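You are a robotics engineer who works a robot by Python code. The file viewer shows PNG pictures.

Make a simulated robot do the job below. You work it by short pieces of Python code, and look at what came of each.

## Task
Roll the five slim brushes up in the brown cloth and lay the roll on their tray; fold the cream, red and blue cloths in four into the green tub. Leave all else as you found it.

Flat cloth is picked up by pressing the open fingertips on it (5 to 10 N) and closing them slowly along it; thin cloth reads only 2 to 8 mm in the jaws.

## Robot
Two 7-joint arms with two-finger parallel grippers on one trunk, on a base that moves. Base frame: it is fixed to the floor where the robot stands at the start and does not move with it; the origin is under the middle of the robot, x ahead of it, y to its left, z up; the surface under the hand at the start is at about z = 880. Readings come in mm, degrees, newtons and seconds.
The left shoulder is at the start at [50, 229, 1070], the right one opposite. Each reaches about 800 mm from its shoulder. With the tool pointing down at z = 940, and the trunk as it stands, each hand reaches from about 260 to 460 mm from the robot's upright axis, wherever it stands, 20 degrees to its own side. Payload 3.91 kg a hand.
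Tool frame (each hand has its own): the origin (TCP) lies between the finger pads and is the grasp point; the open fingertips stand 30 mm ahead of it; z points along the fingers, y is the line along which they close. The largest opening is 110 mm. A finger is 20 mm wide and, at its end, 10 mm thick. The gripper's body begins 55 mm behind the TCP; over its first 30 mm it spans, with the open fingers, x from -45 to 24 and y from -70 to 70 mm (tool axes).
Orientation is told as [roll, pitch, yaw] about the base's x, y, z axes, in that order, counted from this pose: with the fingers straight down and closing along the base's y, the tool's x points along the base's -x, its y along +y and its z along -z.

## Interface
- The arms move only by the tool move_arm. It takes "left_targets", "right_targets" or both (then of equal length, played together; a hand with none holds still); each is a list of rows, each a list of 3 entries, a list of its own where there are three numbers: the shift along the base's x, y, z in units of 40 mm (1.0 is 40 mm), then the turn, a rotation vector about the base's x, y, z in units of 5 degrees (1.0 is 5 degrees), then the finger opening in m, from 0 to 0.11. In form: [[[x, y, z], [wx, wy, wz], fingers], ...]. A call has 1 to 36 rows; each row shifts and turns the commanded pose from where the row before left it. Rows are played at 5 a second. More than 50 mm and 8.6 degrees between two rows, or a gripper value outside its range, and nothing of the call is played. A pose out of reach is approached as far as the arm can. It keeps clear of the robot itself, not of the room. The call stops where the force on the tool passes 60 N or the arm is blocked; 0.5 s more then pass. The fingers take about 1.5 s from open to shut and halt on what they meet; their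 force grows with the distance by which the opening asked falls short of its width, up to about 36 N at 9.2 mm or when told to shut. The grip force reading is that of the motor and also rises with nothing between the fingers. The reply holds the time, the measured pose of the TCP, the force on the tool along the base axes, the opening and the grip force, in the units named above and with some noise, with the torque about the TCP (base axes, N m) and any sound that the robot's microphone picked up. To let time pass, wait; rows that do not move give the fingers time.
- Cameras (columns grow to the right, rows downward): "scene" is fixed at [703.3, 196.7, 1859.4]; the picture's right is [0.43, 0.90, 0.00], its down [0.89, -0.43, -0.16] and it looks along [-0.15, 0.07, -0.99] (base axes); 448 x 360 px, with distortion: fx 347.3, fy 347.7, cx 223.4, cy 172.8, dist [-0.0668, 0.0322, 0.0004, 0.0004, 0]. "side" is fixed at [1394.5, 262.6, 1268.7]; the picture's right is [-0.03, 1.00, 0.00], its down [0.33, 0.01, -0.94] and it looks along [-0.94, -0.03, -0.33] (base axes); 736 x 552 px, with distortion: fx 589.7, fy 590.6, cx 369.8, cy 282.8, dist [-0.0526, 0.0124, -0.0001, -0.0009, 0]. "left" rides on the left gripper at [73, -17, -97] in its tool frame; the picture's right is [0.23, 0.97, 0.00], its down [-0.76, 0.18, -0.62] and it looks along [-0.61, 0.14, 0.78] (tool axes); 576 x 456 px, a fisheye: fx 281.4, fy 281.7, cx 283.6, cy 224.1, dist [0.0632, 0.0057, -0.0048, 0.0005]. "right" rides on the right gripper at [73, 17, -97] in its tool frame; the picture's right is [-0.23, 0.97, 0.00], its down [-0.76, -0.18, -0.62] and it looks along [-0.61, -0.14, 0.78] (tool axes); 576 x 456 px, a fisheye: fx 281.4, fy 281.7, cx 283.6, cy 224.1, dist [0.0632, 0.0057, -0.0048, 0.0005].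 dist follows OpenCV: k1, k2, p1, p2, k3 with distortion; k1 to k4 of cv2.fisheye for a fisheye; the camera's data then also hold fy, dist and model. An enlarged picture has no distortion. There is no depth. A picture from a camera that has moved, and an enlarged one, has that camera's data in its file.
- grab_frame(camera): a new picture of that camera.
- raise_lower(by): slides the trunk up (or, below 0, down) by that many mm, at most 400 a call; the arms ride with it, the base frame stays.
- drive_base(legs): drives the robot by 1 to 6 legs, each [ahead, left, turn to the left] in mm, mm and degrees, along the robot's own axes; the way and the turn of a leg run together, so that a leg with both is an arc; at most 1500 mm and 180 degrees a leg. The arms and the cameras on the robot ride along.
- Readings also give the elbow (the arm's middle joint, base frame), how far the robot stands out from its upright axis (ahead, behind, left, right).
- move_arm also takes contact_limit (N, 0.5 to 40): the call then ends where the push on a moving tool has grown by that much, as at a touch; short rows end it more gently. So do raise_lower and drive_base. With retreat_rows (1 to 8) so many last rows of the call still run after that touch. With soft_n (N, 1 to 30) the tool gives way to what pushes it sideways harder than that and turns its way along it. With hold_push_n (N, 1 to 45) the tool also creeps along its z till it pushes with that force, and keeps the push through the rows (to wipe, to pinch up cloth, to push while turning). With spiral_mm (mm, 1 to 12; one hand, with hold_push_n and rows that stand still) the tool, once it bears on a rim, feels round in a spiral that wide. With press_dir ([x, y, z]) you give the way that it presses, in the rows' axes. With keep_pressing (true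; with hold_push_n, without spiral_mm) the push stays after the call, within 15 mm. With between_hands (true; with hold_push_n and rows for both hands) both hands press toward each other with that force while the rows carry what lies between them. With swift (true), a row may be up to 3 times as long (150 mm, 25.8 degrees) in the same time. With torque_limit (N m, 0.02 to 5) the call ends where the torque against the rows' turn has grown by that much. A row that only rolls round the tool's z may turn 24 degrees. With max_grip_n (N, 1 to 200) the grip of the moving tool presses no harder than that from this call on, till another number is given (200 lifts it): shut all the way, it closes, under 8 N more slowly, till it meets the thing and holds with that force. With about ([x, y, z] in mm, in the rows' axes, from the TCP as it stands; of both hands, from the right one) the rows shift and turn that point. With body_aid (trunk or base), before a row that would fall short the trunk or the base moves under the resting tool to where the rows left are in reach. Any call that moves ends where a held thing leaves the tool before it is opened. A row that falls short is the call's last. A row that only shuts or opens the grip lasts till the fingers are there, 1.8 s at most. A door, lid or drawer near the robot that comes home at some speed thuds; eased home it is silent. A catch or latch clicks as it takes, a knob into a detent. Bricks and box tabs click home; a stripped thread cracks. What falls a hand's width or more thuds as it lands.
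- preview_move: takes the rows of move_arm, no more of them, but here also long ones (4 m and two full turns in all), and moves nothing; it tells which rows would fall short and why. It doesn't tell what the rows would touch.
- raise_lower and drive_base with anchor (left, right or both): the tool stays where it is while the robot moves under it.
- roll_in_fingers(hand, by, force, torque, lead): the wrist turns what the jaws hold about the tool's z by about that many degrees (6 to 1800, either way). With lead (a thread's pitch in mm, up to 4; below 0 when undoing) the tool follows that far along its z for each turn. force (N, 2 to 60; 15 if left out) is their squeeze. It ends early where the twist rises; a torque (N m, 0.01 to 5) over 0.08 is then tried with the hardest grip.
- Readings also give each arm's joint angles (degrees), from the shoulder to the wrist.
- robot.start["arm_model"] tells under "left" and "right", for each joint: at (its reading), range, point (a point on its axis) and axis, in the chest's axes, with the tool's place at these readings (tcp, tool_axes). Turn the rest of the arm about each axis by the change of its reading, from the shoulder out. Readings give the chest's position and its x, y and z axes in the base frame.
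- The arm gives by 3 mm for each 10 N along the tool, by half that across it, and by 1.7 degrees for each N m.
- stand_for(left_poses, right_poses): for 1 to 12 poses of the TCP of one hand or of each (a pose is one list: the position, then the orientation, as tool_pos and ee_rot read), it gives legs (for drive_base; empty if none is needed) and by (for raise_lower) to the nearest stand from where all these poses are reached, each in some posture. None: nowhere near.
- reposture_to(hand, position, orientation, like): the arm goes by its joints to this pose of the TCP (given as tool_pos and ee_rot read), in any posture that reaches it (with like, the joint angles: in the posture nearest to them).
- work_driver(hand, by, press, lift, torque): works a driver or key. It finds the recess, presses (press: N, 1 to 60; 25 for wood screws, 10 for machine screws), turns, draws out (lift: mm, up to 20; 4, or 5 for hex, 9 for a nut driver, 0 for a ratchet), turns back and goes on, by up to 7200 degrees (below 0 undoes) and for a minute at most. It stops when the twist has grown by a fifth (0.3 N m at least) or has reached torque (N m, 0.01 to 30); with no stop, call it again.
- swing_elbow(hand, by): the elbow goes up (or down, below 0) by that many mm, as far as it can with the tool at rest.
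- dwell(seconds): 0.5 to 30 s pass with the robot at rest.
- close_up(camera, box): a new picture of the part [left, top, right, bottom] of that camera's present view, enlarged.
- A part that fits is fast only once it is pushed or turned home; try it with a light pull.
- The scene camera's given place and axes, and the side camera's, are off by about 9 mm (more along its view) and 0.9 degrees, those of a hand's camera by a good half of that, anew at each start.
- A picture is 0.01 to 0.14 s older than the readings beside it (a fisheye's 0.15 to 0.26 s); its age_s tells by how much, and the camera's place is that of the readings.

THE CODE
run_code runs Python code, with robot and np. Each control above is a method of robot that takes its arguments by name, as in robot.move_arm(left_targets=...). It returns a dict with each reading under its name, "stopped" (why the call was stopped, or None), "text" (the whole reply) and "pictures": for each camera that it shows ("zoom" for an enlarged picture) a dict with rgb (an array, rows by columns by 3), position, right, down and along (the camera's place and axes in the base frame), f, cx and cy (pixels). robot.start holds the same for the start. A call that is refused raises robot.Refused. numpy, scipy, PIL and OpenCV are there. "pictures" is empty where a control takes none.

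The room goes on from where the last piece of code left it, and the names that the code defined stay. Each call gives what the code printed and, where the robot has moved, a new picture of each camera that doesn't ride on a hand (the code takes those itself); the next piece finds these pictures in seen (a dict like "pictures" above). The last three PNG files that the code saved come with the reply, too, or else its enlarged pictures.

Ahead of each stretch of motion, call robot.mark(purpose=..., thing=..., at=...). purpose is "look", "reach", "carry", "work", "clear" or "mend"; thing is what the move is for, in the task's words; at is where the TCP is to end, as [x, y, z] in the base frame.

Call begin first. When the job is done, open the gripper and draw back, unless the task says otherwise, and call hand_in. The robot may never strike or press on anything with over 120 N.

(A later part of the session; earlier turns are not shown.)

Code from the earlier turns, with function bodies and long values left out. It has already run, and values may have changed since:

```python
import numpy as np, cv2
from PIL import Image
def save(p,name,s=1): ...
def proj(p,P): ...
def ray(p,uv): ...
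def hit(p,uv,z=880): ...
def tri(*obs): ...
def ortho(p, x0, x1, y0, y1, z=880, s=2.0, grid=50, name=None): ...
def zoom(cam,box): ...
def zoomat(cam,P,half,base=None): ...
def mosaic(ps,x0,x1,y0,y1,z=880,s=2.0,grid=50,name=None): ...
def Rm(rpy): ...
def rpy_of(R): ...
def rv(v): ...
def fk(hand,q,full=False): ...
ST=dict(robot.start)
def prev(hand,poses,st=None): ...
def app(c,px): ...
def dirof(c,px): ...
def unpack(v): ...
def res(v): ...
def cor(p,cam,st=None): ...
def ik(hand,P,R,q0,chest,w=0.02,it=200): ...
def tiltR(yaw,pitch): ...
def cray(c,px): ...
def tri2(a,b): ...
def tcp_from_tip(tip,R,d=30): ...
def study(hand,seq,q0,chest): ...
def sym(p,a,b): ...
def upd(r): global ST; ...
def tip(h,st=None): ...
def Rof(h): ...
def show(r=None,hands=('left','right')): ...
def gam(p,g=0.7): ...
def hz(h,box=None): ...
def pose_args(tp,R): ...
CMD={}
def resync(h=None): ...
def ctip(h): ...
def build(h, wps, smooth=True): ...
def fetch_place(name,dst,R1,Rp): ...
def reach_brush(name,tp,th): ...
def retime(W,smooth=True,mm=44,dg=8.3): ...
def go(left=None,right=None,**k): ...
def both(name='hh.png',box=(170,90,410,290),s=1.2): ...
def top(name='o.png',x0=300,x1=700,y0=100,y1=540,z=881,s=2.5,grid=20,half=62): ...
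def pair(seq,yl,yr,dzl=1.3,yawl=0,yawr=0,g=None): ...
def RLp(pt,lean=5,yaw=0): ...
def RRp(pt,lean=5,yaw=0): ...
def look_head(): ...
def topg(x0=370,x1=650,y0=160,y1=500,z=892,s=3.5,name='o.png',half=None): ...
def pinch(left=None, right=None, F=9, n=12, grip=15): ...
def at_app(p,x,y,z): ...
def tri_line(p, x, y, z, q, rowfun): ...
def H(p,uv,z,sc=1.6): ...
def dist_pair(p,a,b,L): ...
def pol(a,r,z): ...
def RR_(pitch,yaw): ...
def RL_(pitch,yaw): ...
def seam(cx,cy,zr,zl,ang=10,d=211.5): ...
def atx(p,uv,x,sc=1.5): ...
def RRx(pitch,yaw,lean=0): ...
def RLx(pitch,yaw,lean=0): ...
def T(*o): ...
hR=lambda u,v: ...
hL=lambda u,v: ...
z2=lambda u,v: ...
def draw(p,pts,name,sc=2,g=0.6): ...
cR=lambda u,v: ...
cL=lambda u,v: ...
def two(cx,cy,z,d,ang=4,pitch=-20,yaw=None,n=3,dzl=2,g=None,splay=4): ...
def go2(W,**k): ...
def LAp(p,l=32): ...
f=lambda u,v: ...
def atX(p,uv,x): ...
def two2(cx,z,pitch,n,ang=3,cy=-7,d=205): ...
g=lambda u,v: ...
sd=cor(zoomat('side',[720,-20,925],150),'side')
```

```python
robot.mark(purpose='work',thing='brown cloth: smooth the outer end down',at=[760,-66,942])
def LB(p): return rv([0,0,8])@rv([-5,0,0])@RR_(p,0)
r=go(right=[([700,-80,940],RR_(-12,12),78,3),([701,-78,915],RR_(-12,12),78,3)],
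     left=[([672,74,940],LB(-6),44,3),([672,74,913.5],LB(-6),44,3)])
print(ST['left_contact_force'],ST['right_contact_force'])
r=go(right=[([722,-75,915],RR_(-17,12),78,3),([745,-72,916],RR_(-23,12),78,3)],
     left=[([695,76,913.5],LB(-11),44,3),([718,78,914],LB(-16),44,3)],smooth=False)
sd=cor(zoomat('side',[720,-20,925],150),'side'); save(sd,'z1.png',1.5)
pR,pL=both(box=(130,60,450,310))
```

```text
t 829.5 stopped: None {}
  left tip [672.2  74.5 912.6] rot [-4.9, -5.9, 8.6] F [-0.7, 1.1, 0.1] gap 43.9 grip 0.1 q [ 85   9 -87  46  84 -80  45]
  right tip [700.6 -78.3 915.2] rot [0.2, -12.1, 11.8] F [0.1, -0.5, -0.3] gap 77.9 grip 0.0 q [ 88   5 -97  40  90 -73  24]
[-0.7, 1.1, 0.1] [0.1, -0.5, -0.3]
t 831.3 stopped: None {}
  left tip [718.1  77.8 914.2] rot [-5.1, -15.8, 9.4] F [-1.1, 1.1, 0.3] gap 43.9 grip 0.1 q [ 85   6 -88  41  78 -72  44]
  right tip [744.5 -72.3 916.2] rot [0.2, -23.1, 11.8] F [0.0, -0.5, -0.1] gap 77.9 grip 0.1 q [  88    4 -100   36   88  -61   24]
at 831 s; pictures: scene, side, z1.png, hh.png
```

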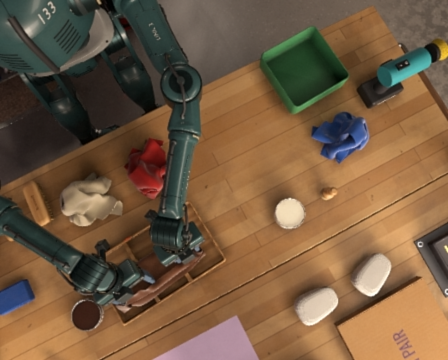

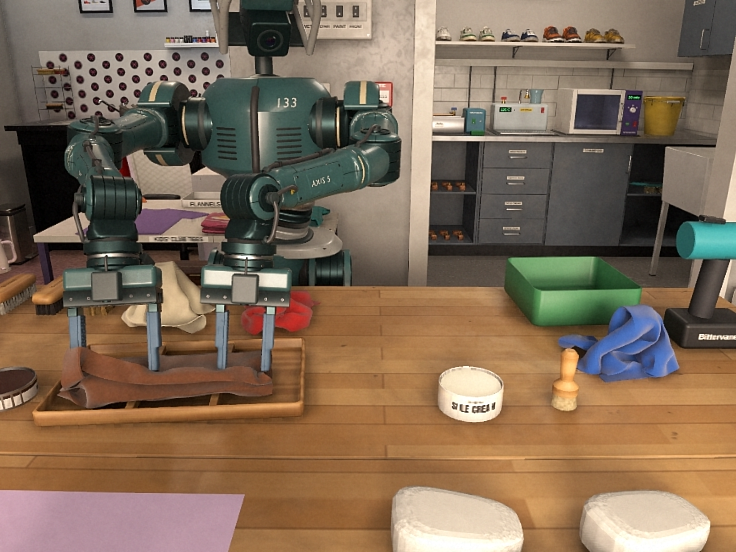

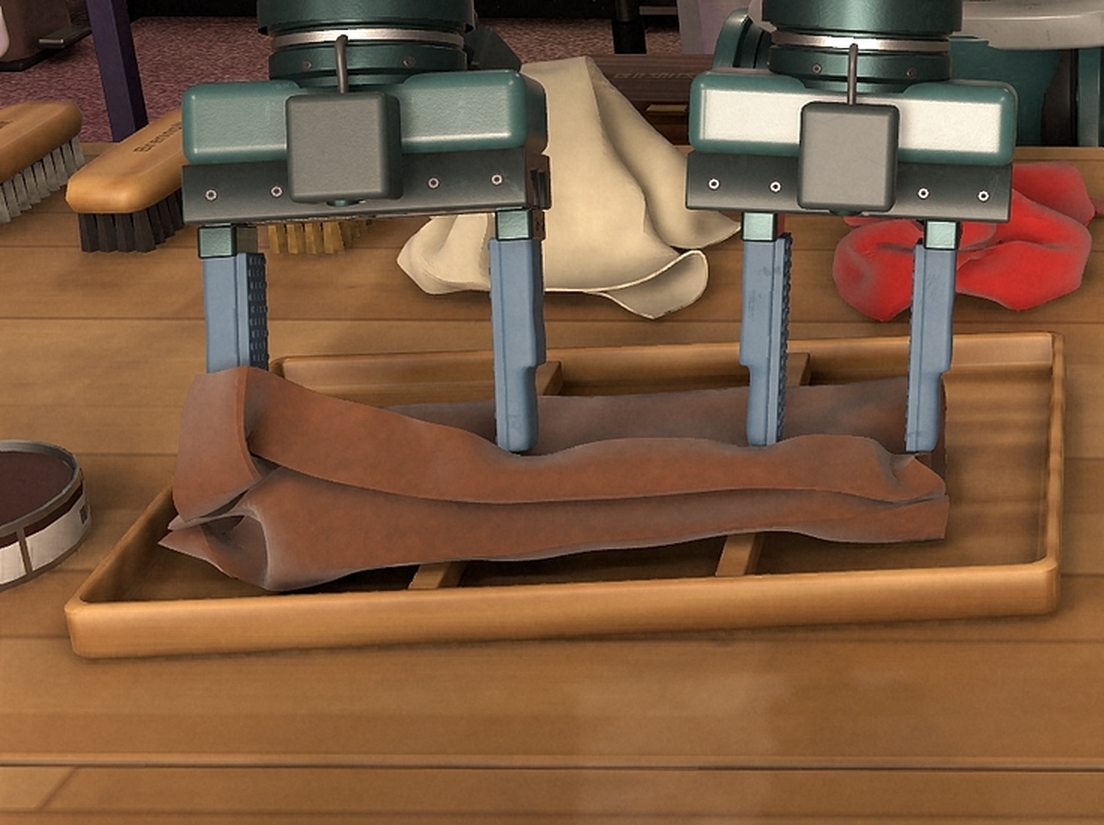

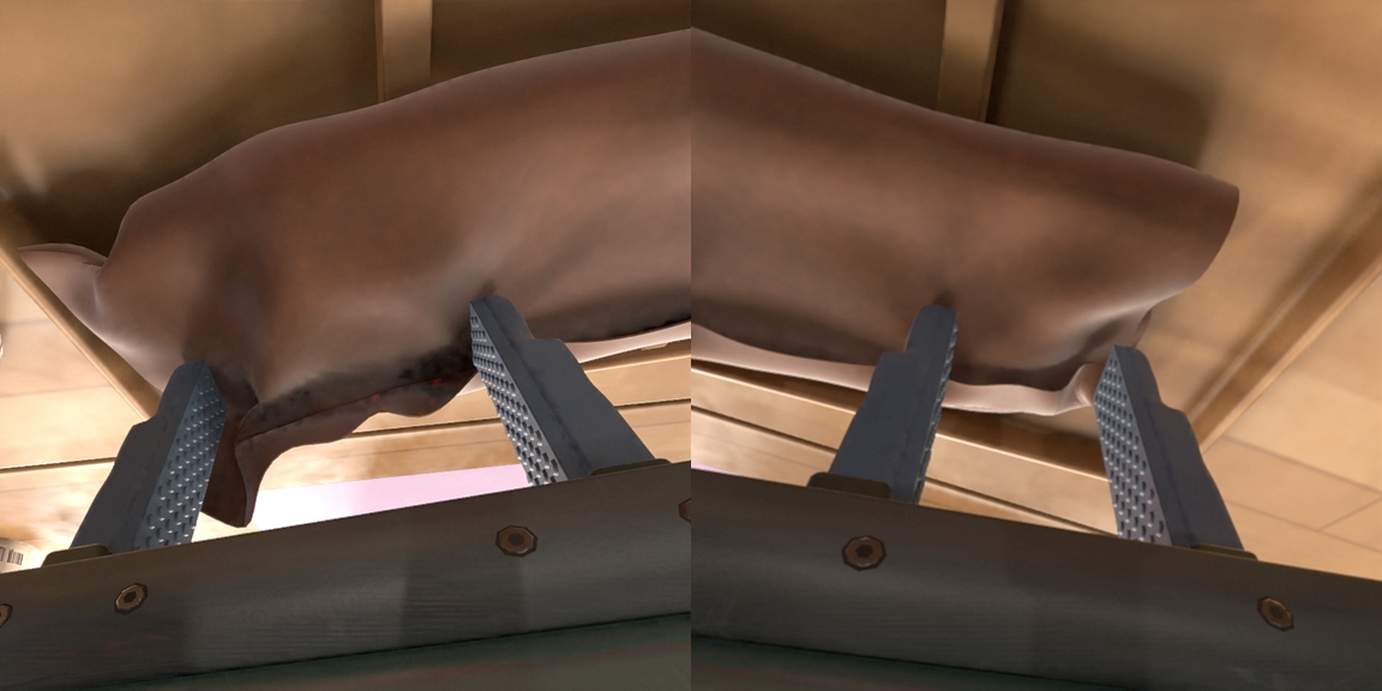

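```python
r=go(right=[([753,-71,924],RR_(-24,12),78,2),([765,-70,930],RR_(-28,12),78,2)],
     left=[([727,78,922],LB(-17),44,2),([740,78,927],LB(-21),44,2)],smooth=False)
sd=cor(zoomat('side',[740,-10,920],140),'side'); save(sd,'z1.png',1.5)
pR,pL=both(box=(130,60,450,310))
```

```text
t 832.6 stopped: None {}
  left tip [739.6  78.2 927.3] rot [-5.3, -20.6, 10.0] F [-0.5, 1.2, -0.3] gap 43.9 grip 0.1 q [ 86   5 -88  38  76 -69  44]
  right tip [764.9 -70.6 929.9] rot [0.2, -28.0, 11.8] F [0.2, -0.4, -0.3] gap 77.9 grip 0.2 q [ 88   3 -99  35  86 -57  23]
at 833 s; pictures: scene, side, z1.png, hh.png
```

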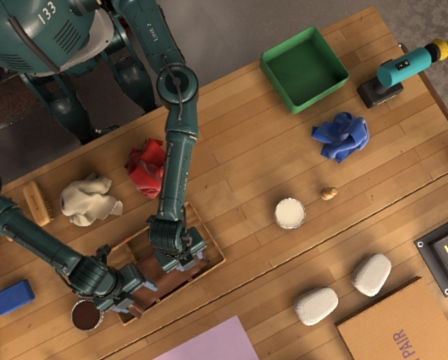

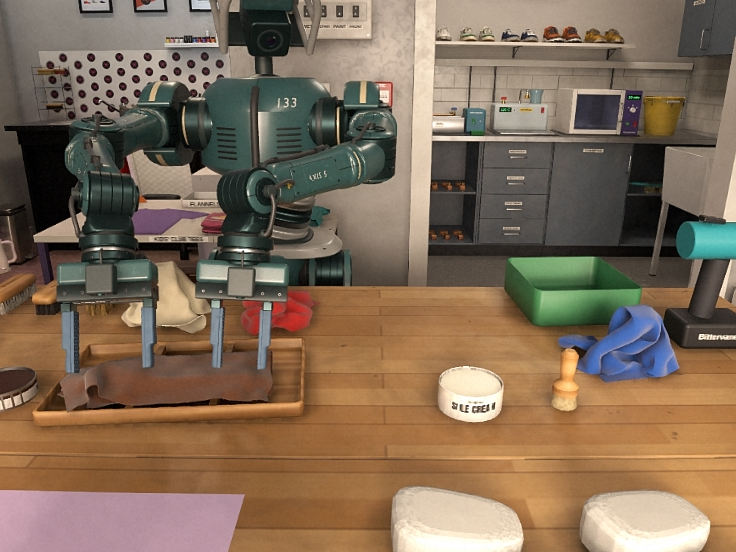

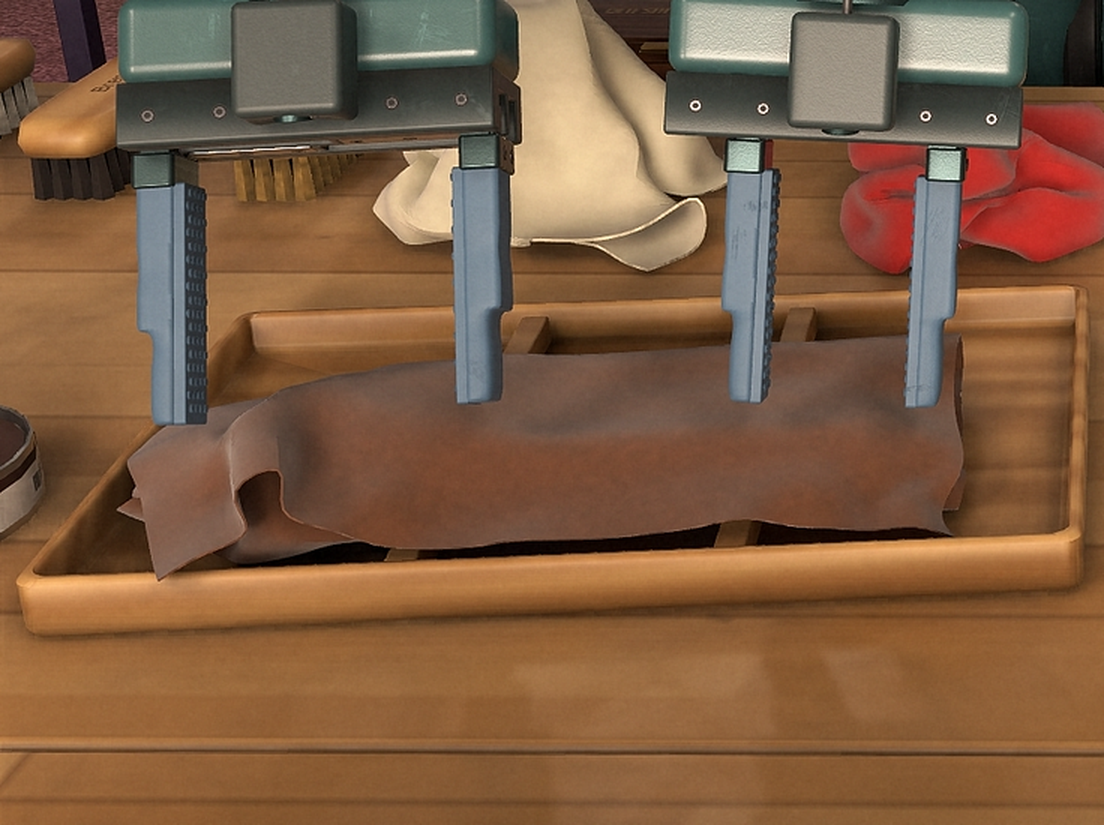

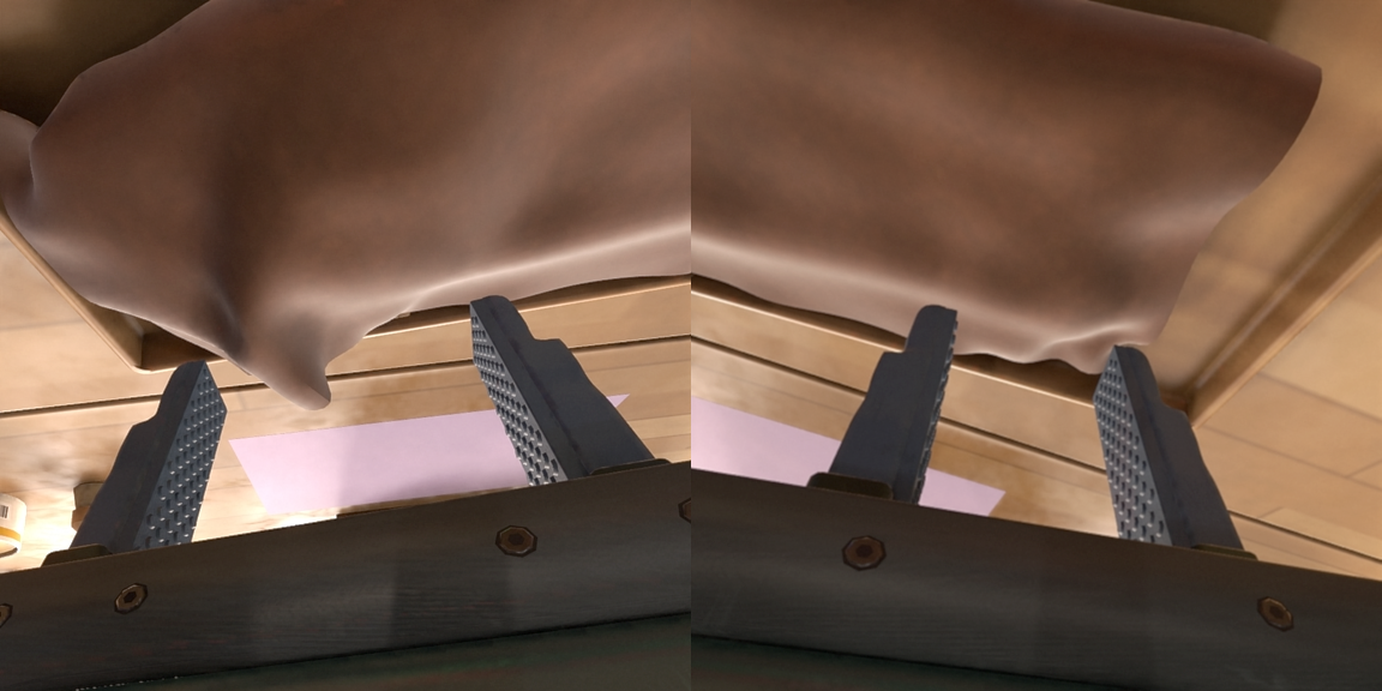

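```python
robot.mark(purpose='clear',thing='brown roll',at=[480,-230,1060])
r=go(right=[([755,-78,975],RR_(-26,10),60,3),([470,-225,1030],RR_(0,-10),44,9)],left=[([730,86,975],RR_(-20,4),44,3),([450,235,1030],RR_(0,10),44,9)])
sd=cor(zoomat('side',[730,-5,915],160),'side'); save(sd,'z1.png',1.5)
topg(560,840,-200,200,905,2.5)
print(ST['trunk travel left (down, up)'],ST['stands out'])
```

```text
t 836.0 stopped: None {}
  left tip [ 450.2  235.7 1029.4] rot [0.1, 0.1, 10.0] F [-0.6, 1.1, -0.1] gap 43.9 grip 0.1 q [ 98  57 -85 113  99 -99  67]
  right tip [ 469.7 -225.4 1029.9] rot [0.2, -0.2, -10.0] F [0.1, -0.1, -0.1] gap 43.7 grip 0.1 q [109  52 -99 109 103 -92  66]
[-391.0, 112.0] [480.0, 300.0, 540.0, 520.0]
at 836 s; pictures: scene, side, z1.png, o.png
```

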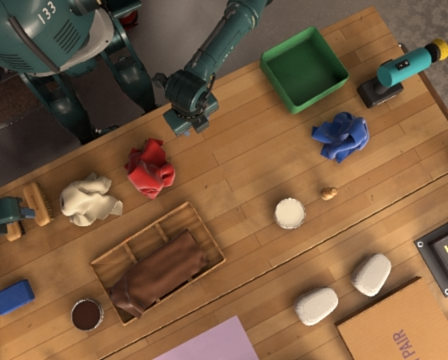

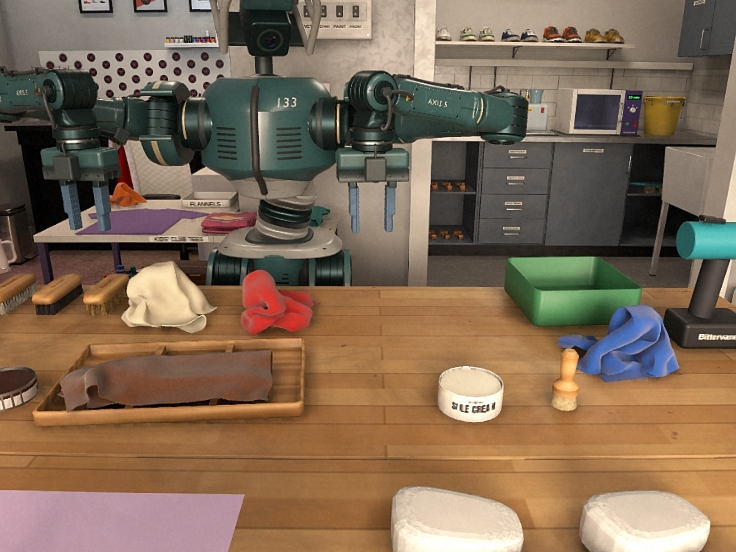

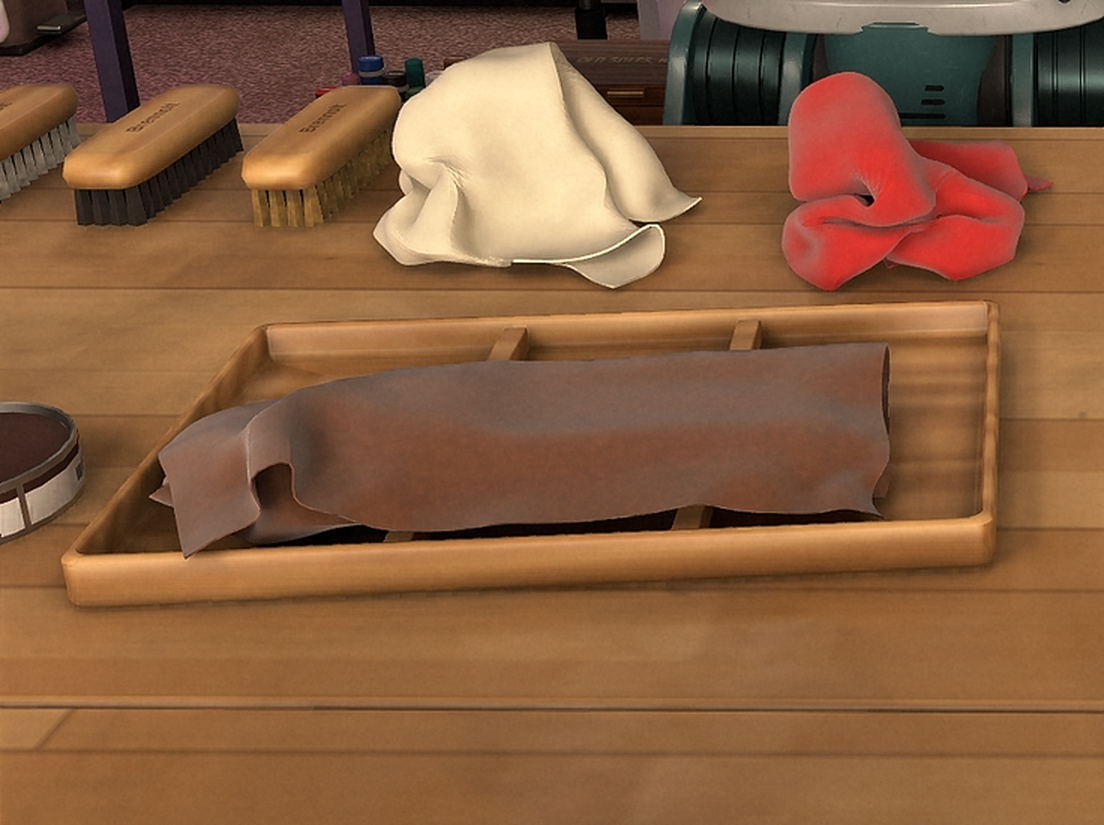

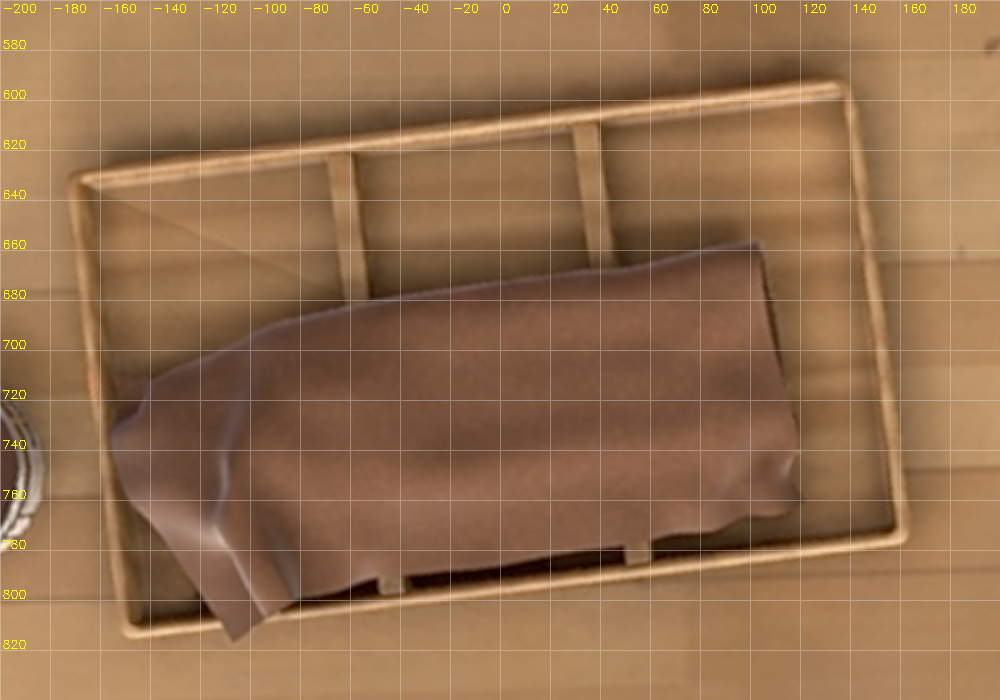

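```python
robot.mark(purpose='mend',thing='brown roll: wrap it snugly',at=[775,-98,975])
resync(); CMD['right'][2]=44; CMD['left'][2]=44
RA,LA=RR_(-37,8),RR_(-28,0)
r=go(right=[([760,-105,985],RR_(-32,8),40,9),([785,-98,952],RA,40,3)],left=[([735,95,985],RR_(-22,0),38,9),([758,88,940],LA,38,3)])
pR,pL=both(box=(150,70,430,300))
s1=cor(zoomat('side',[785,-95,910],50),'side'); s2=cor(zoomat('side',[762,90,900],50),'side')
Image.fromarray(np.hstack([gam(s1,0.7),gam(s2,0.7)])).save('z1.png')
```

```text
t 839.2 stopped: None {}
  left tip [758.2  88.  939.4] rot [0.0, -27.9, 0.2] F [-0.5, 0.9, -0.3] gap 37.9 grip 0.0 q [ 87   7 -91  42  72 -64  39]
  right tip [784.9 -97.2 952.3] rot [-0.1, -37.0, 8.0] F [0.3, -0.8, -0.1] gap 40.6 grip 0.1 q [  90   10 -101   45   77  -50   35]
at 839 s; pictures: scene, side, hh.png, z1.png
```

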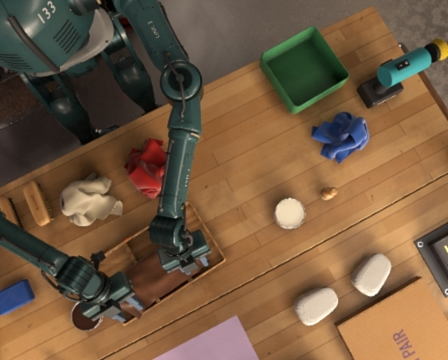

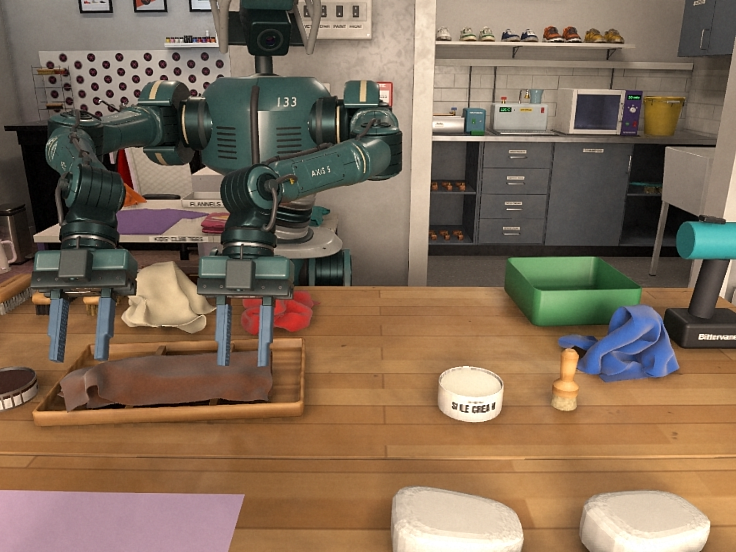

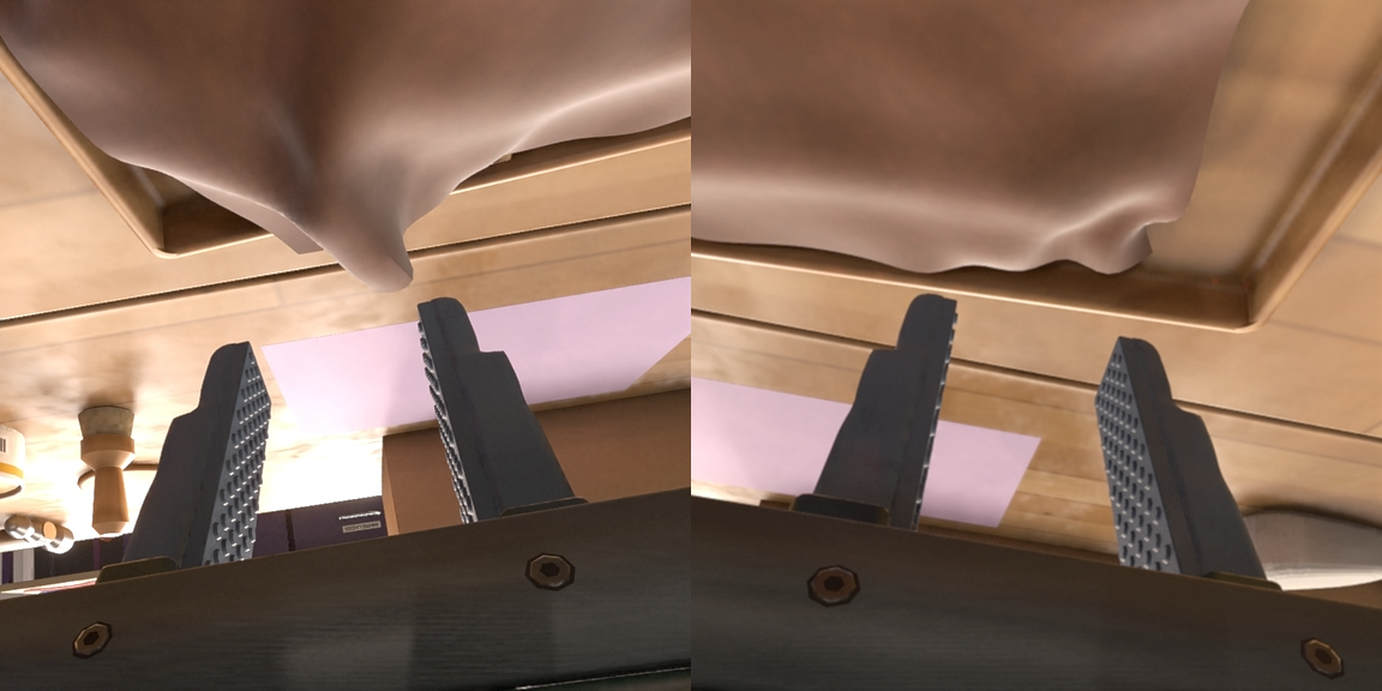

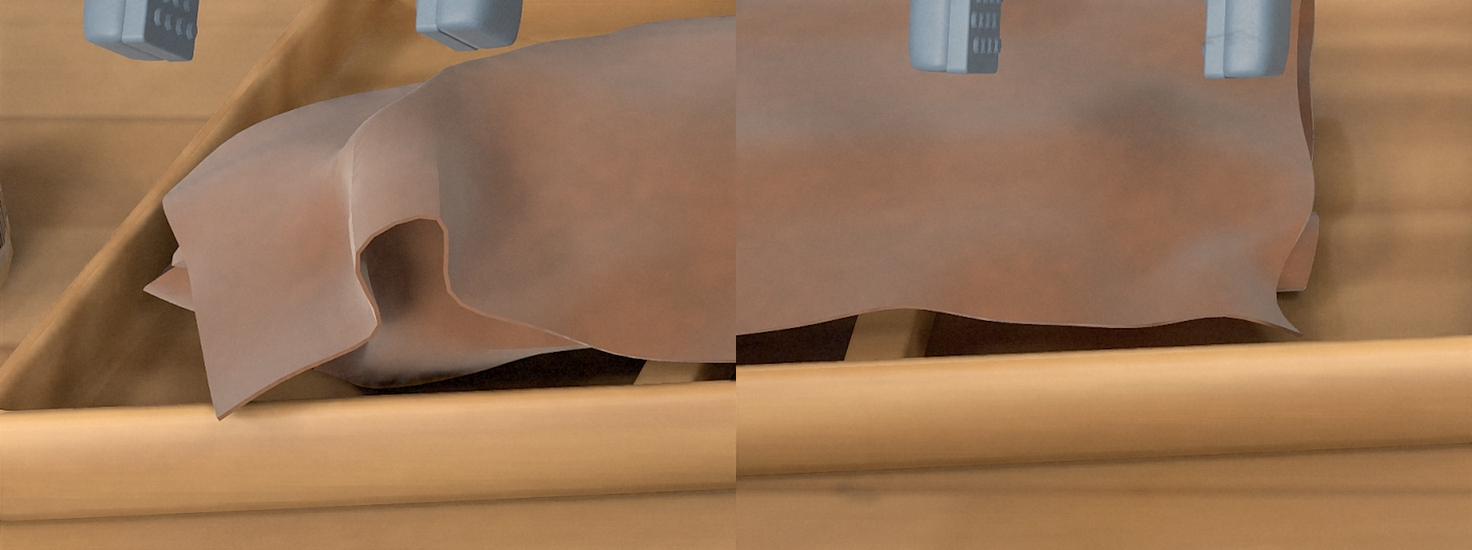

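```python
print('ridge end',T((pR,hR(400,288)),(s1,(415,219))))
print('ridge foot in',T((pR,hR(405,235)),(s1,(455,300))))
print('corner',T((pR,hR(300,253)),(s1,(220,419))))
print('L corner',T((pL,hL(1152,253)),(s2,(1300-736,333))))
print('L edge',T((pL,hL(1115,273)),(s2,(1225-736,318))),T((pL,hL(930,273)),(s2,(900-736,308))))
print('L inner fold',[np.round(hit(s2,(1303-736,291),z)) for z in (888,892)])
```

```text
ridge end (array([800.1, -77.6, 929.4]), [1.2, 1.2])
ridge foot in (array([798.7, -73.7, 913.6]), [1.5, 1.5])
corner (array([ 817.9, -104.8,  901.8]), [1.8, 1.8])
L corner (array([764.5, 121.8, 892.1]), [0.2, 0.2])
L edge (array([769.8, 111.5, 898. ]), [0.7, 0.7]) (array([779.8,  58.8, 904.5]), [0.2, 0.2])
L inner fold [array([744., 118., 888.]), array([751., 120., 892.])]
at 839 s; pictures: none, as the robot has not moved
```

```python
RA=RR_(-39,22); LA=RR_(-29,4)
r=go(right=[([792,-88,935],RA,36,3),([793,-87,914],RA,36,2)],left=[([766,93,912],LA,38,3),([765,93,892],LA,38,2)])
print(ST['left_contact_force'],ST['right_contact_force'])
r=go(right=[([793,-87,914],RA,0,1)],smooth=False,max_grip_n=200)
resync('left'); CMD['left'][2]=38; CMD['right'][2]=0
r=go(left=[(None,None,38,2)],hold_push_n=5,press_dir=[0,0,-1],check=False)
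CMD['left'][2]=38
r=go(left=[(ctip('left')+[0,-3,0],None,0,4),(None,None,0,1)],hold_push_n=5,press_dir=[0,0,-1],check=False,smooth=False)
print(ST['right_finger_gap'])
sd=cor(zoomat('side',[750,-5,915],150),'side'); save(sd,'z1.png',1.5)
```

```text
t 840.6 stopped: None {}
  left tip [765.1  92.8 893.8] rot [0.2, -29.2, 4.0] F [-0.7, 1.8, 3.7] gap 37.7 grip 0.1 q [ 82   4 -92  35  68 -59  42]
  right tip [793.5 -87.2 914.6] rot [-0.1, -39.2, 21.8] F [0.0, -0.5, -0.3] gap 37.7 grip 0.1 q [ 83   9 -94  38  83 -42  10]
[-0.7, 1.8, 3.7] [0.0, -0.5, -0.3]
t 841.7 stopped: None {}
  right tip [792.4 -84.5 914.8] rot [-0.1, -38.9, 22.0] F [-0.1, 2.2, 0.5] gap 2.2 grip 35.6 q [ 83   9 -94  37  83 -43  10]
t 842.4 stopped: None {}
  left tip [765.   92.  893.7] rot [0.0, -29.3, 4.1] F [-0.7, 1.4, 4.2] gap 37.9 grip 0.1 q [ 82   4 -92  35  68 -59  42]
t 849.0 stopped: None {}
  left tip [764.8  88.8 893.7] rot [-0.2, -29.1, 4.0] F [0.4, 0.4, 4.6] gap 1.9 grip 11.6 q [ 82   3 -92  35  68 -59  42]
2.2
at 849 s; pictures: scene, side, z1.png
```

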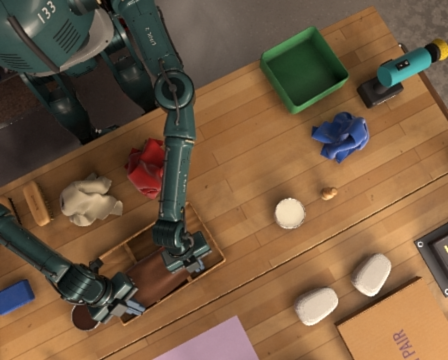

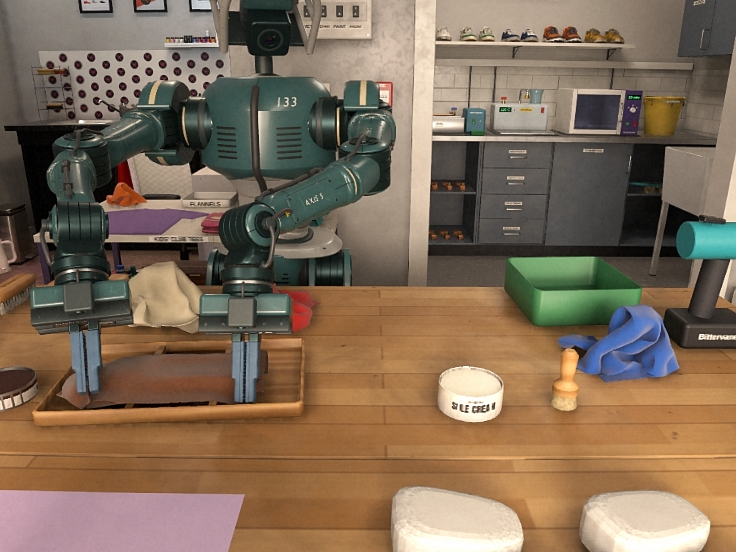

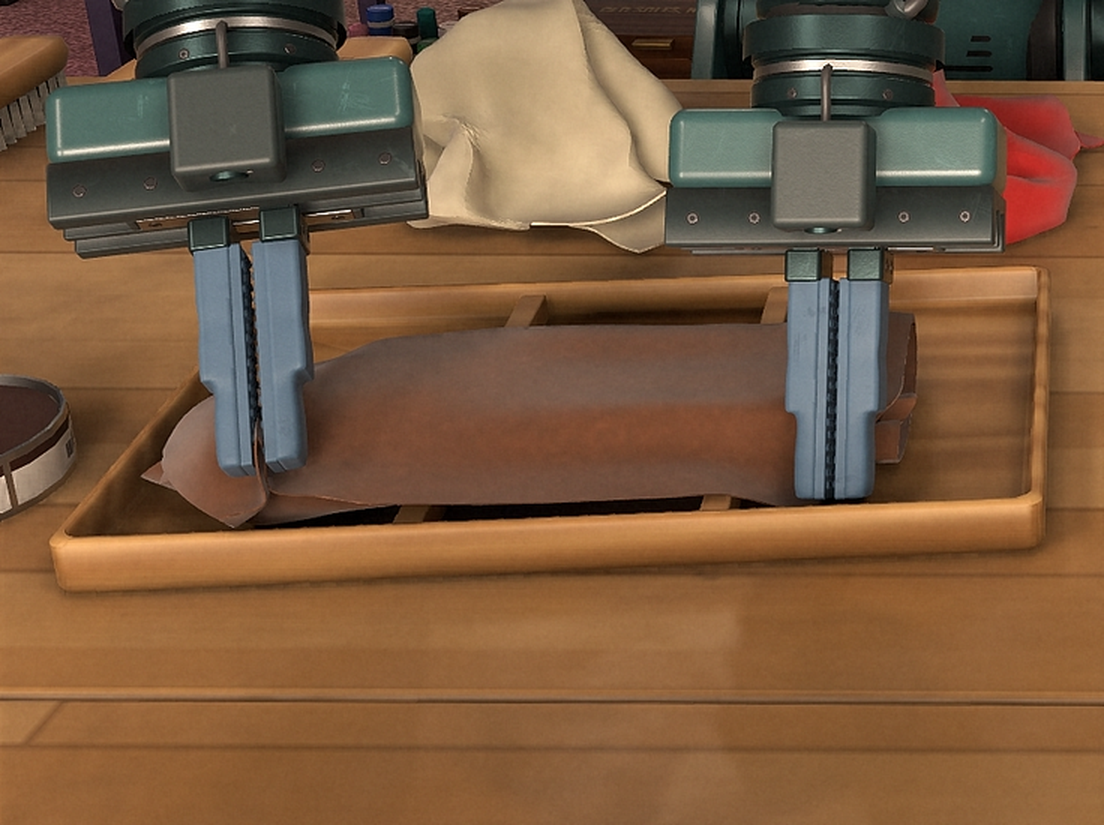

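```python
robot.mark(purpose='mend',thing='brown cloth: open the top layer',at=[672,-88,1020])
resync(); CMD['right'][2]=0; CMD['left'][2]=0
r=go(right=[([778,-86,948],RR_(-39,16),0,2),([742,-88,985],RR_(-42,12),0,3),([694,-90,998],RR_(-46,10),0,3)],
     left=[([754,90,940],RR_(-32,5),0,2),([718,90,985],RR_(-38,6),0,3),([668,89,1000],RR_(-45,6),0,3)])
sd=cor(zoomat('side',[720,-5,930],150),'side'); save(sd,'z1.png',1.5)
topg(560,840,-200,200,905,2.5)
```

```text
t 851.2 stopped: None {}
  left tip [668.1  89.9 996.1] rot [0.1, -44.9, 6.0] F [-0.3, 0.5, -0.8] gap 1.9 grip 12.2 q [ 92  26 -96  92  47 -74  81]
  right tip [694.7 -90.3 997.7] rot [0.2, -45.9, 10.2] F [0.2, -0.7, -0.7] gap 2.2 grip 35.8 q [  98   28 -105   88   55  -53   67]
at 852 s; pictures: scene, side, z1.png, o.png
```

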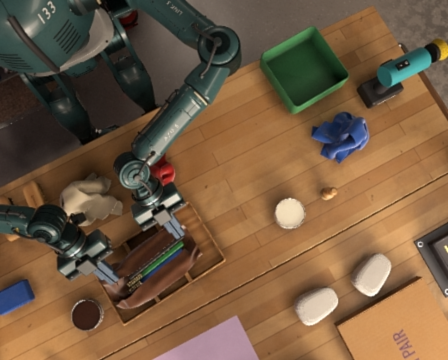

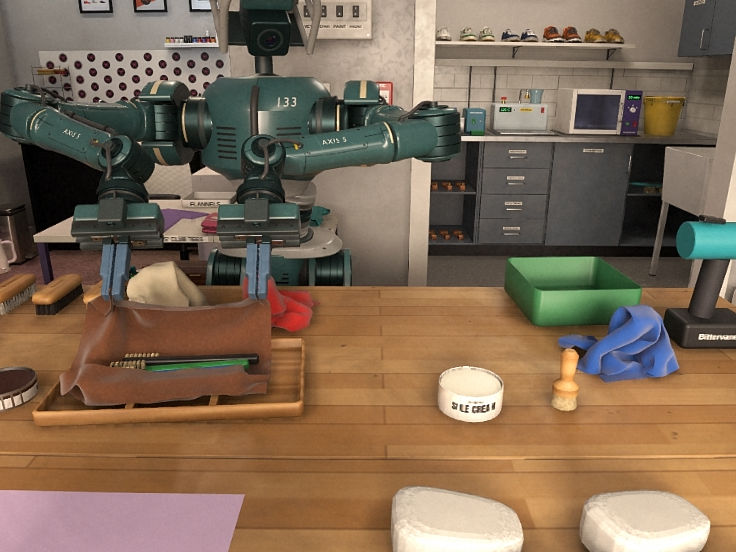

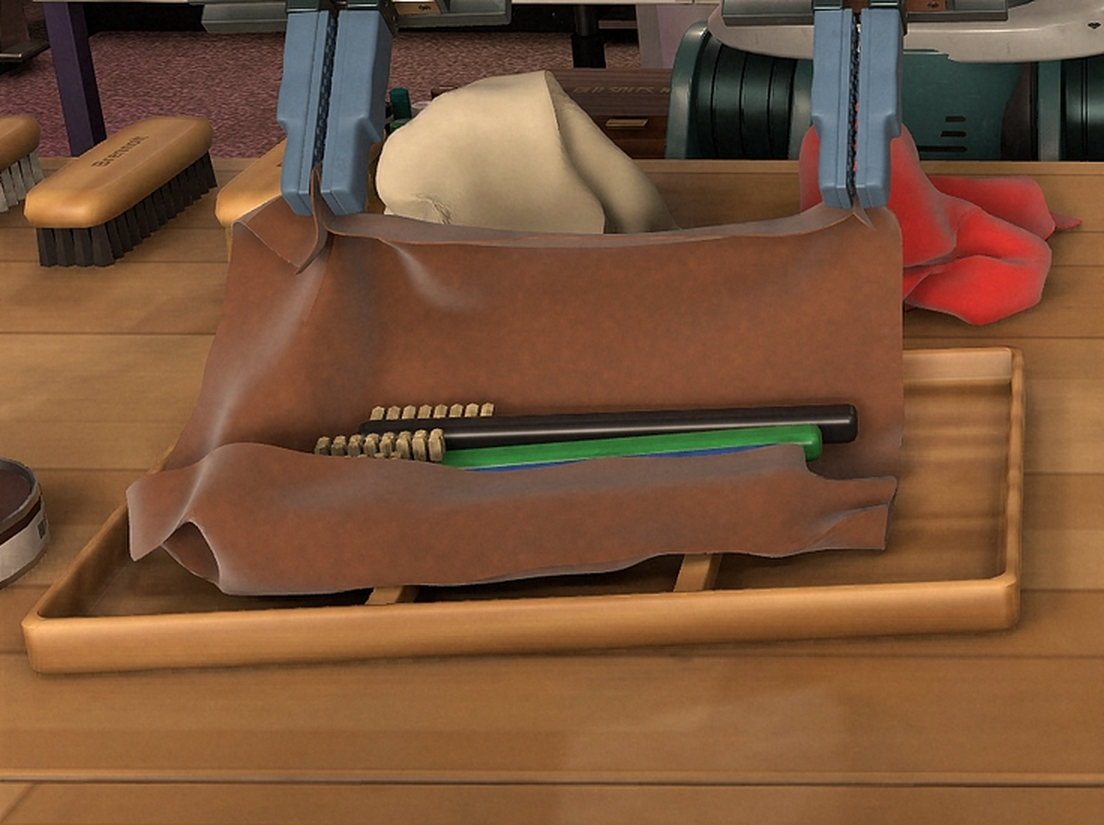

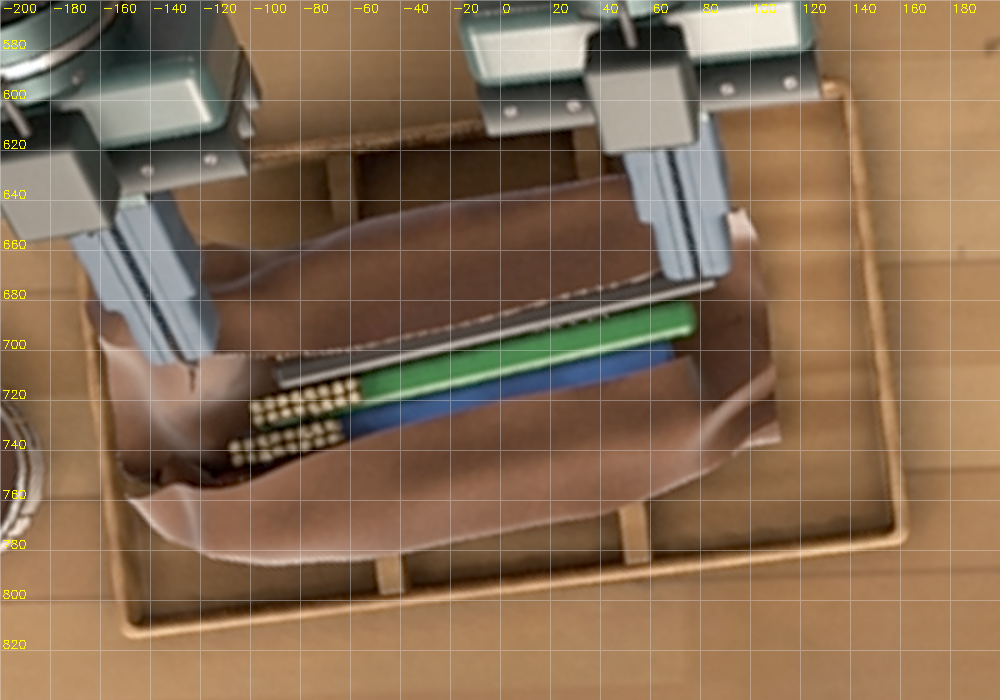

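```python
r=go(right=[([640,-92,985],RR_(-44,8),0,3),([590,-94,974],RR_(-48,6),0,4),([562,-94,972],RR_(-55,5),0,3)],
     left=[([625,88,985],RR_(-44,4),0,3),([580,88,974],RR_(-48,2),0,4),([552,88,973],RR_(-55,1),0,3)])
sd=cor(zoomat('side',[680,-5,925],150),'side'); save(sd,'z1.png',1.5)
topg(520,840,-200,200,905,2.5)
```

```text
t 854.3 stopped: None {}
  left tip [552.7  88.5 969. ] rot [0.3, -54.7, 1.0] F [0.1, 0.5, -0.8] gap 1.9 grip 12.0 q [  88   34 -104  123   26  -85  100]
  right tip [562.7 -94.  971.9] rot [0.3, -54.8, 5.0] F [0.5, -0.9, -0.6] gap 2.2 grip 35.9 q [  94   35 -109  123   27  -75   99]
at 854 s; pictures: scene, side, z1.png, o.png
```

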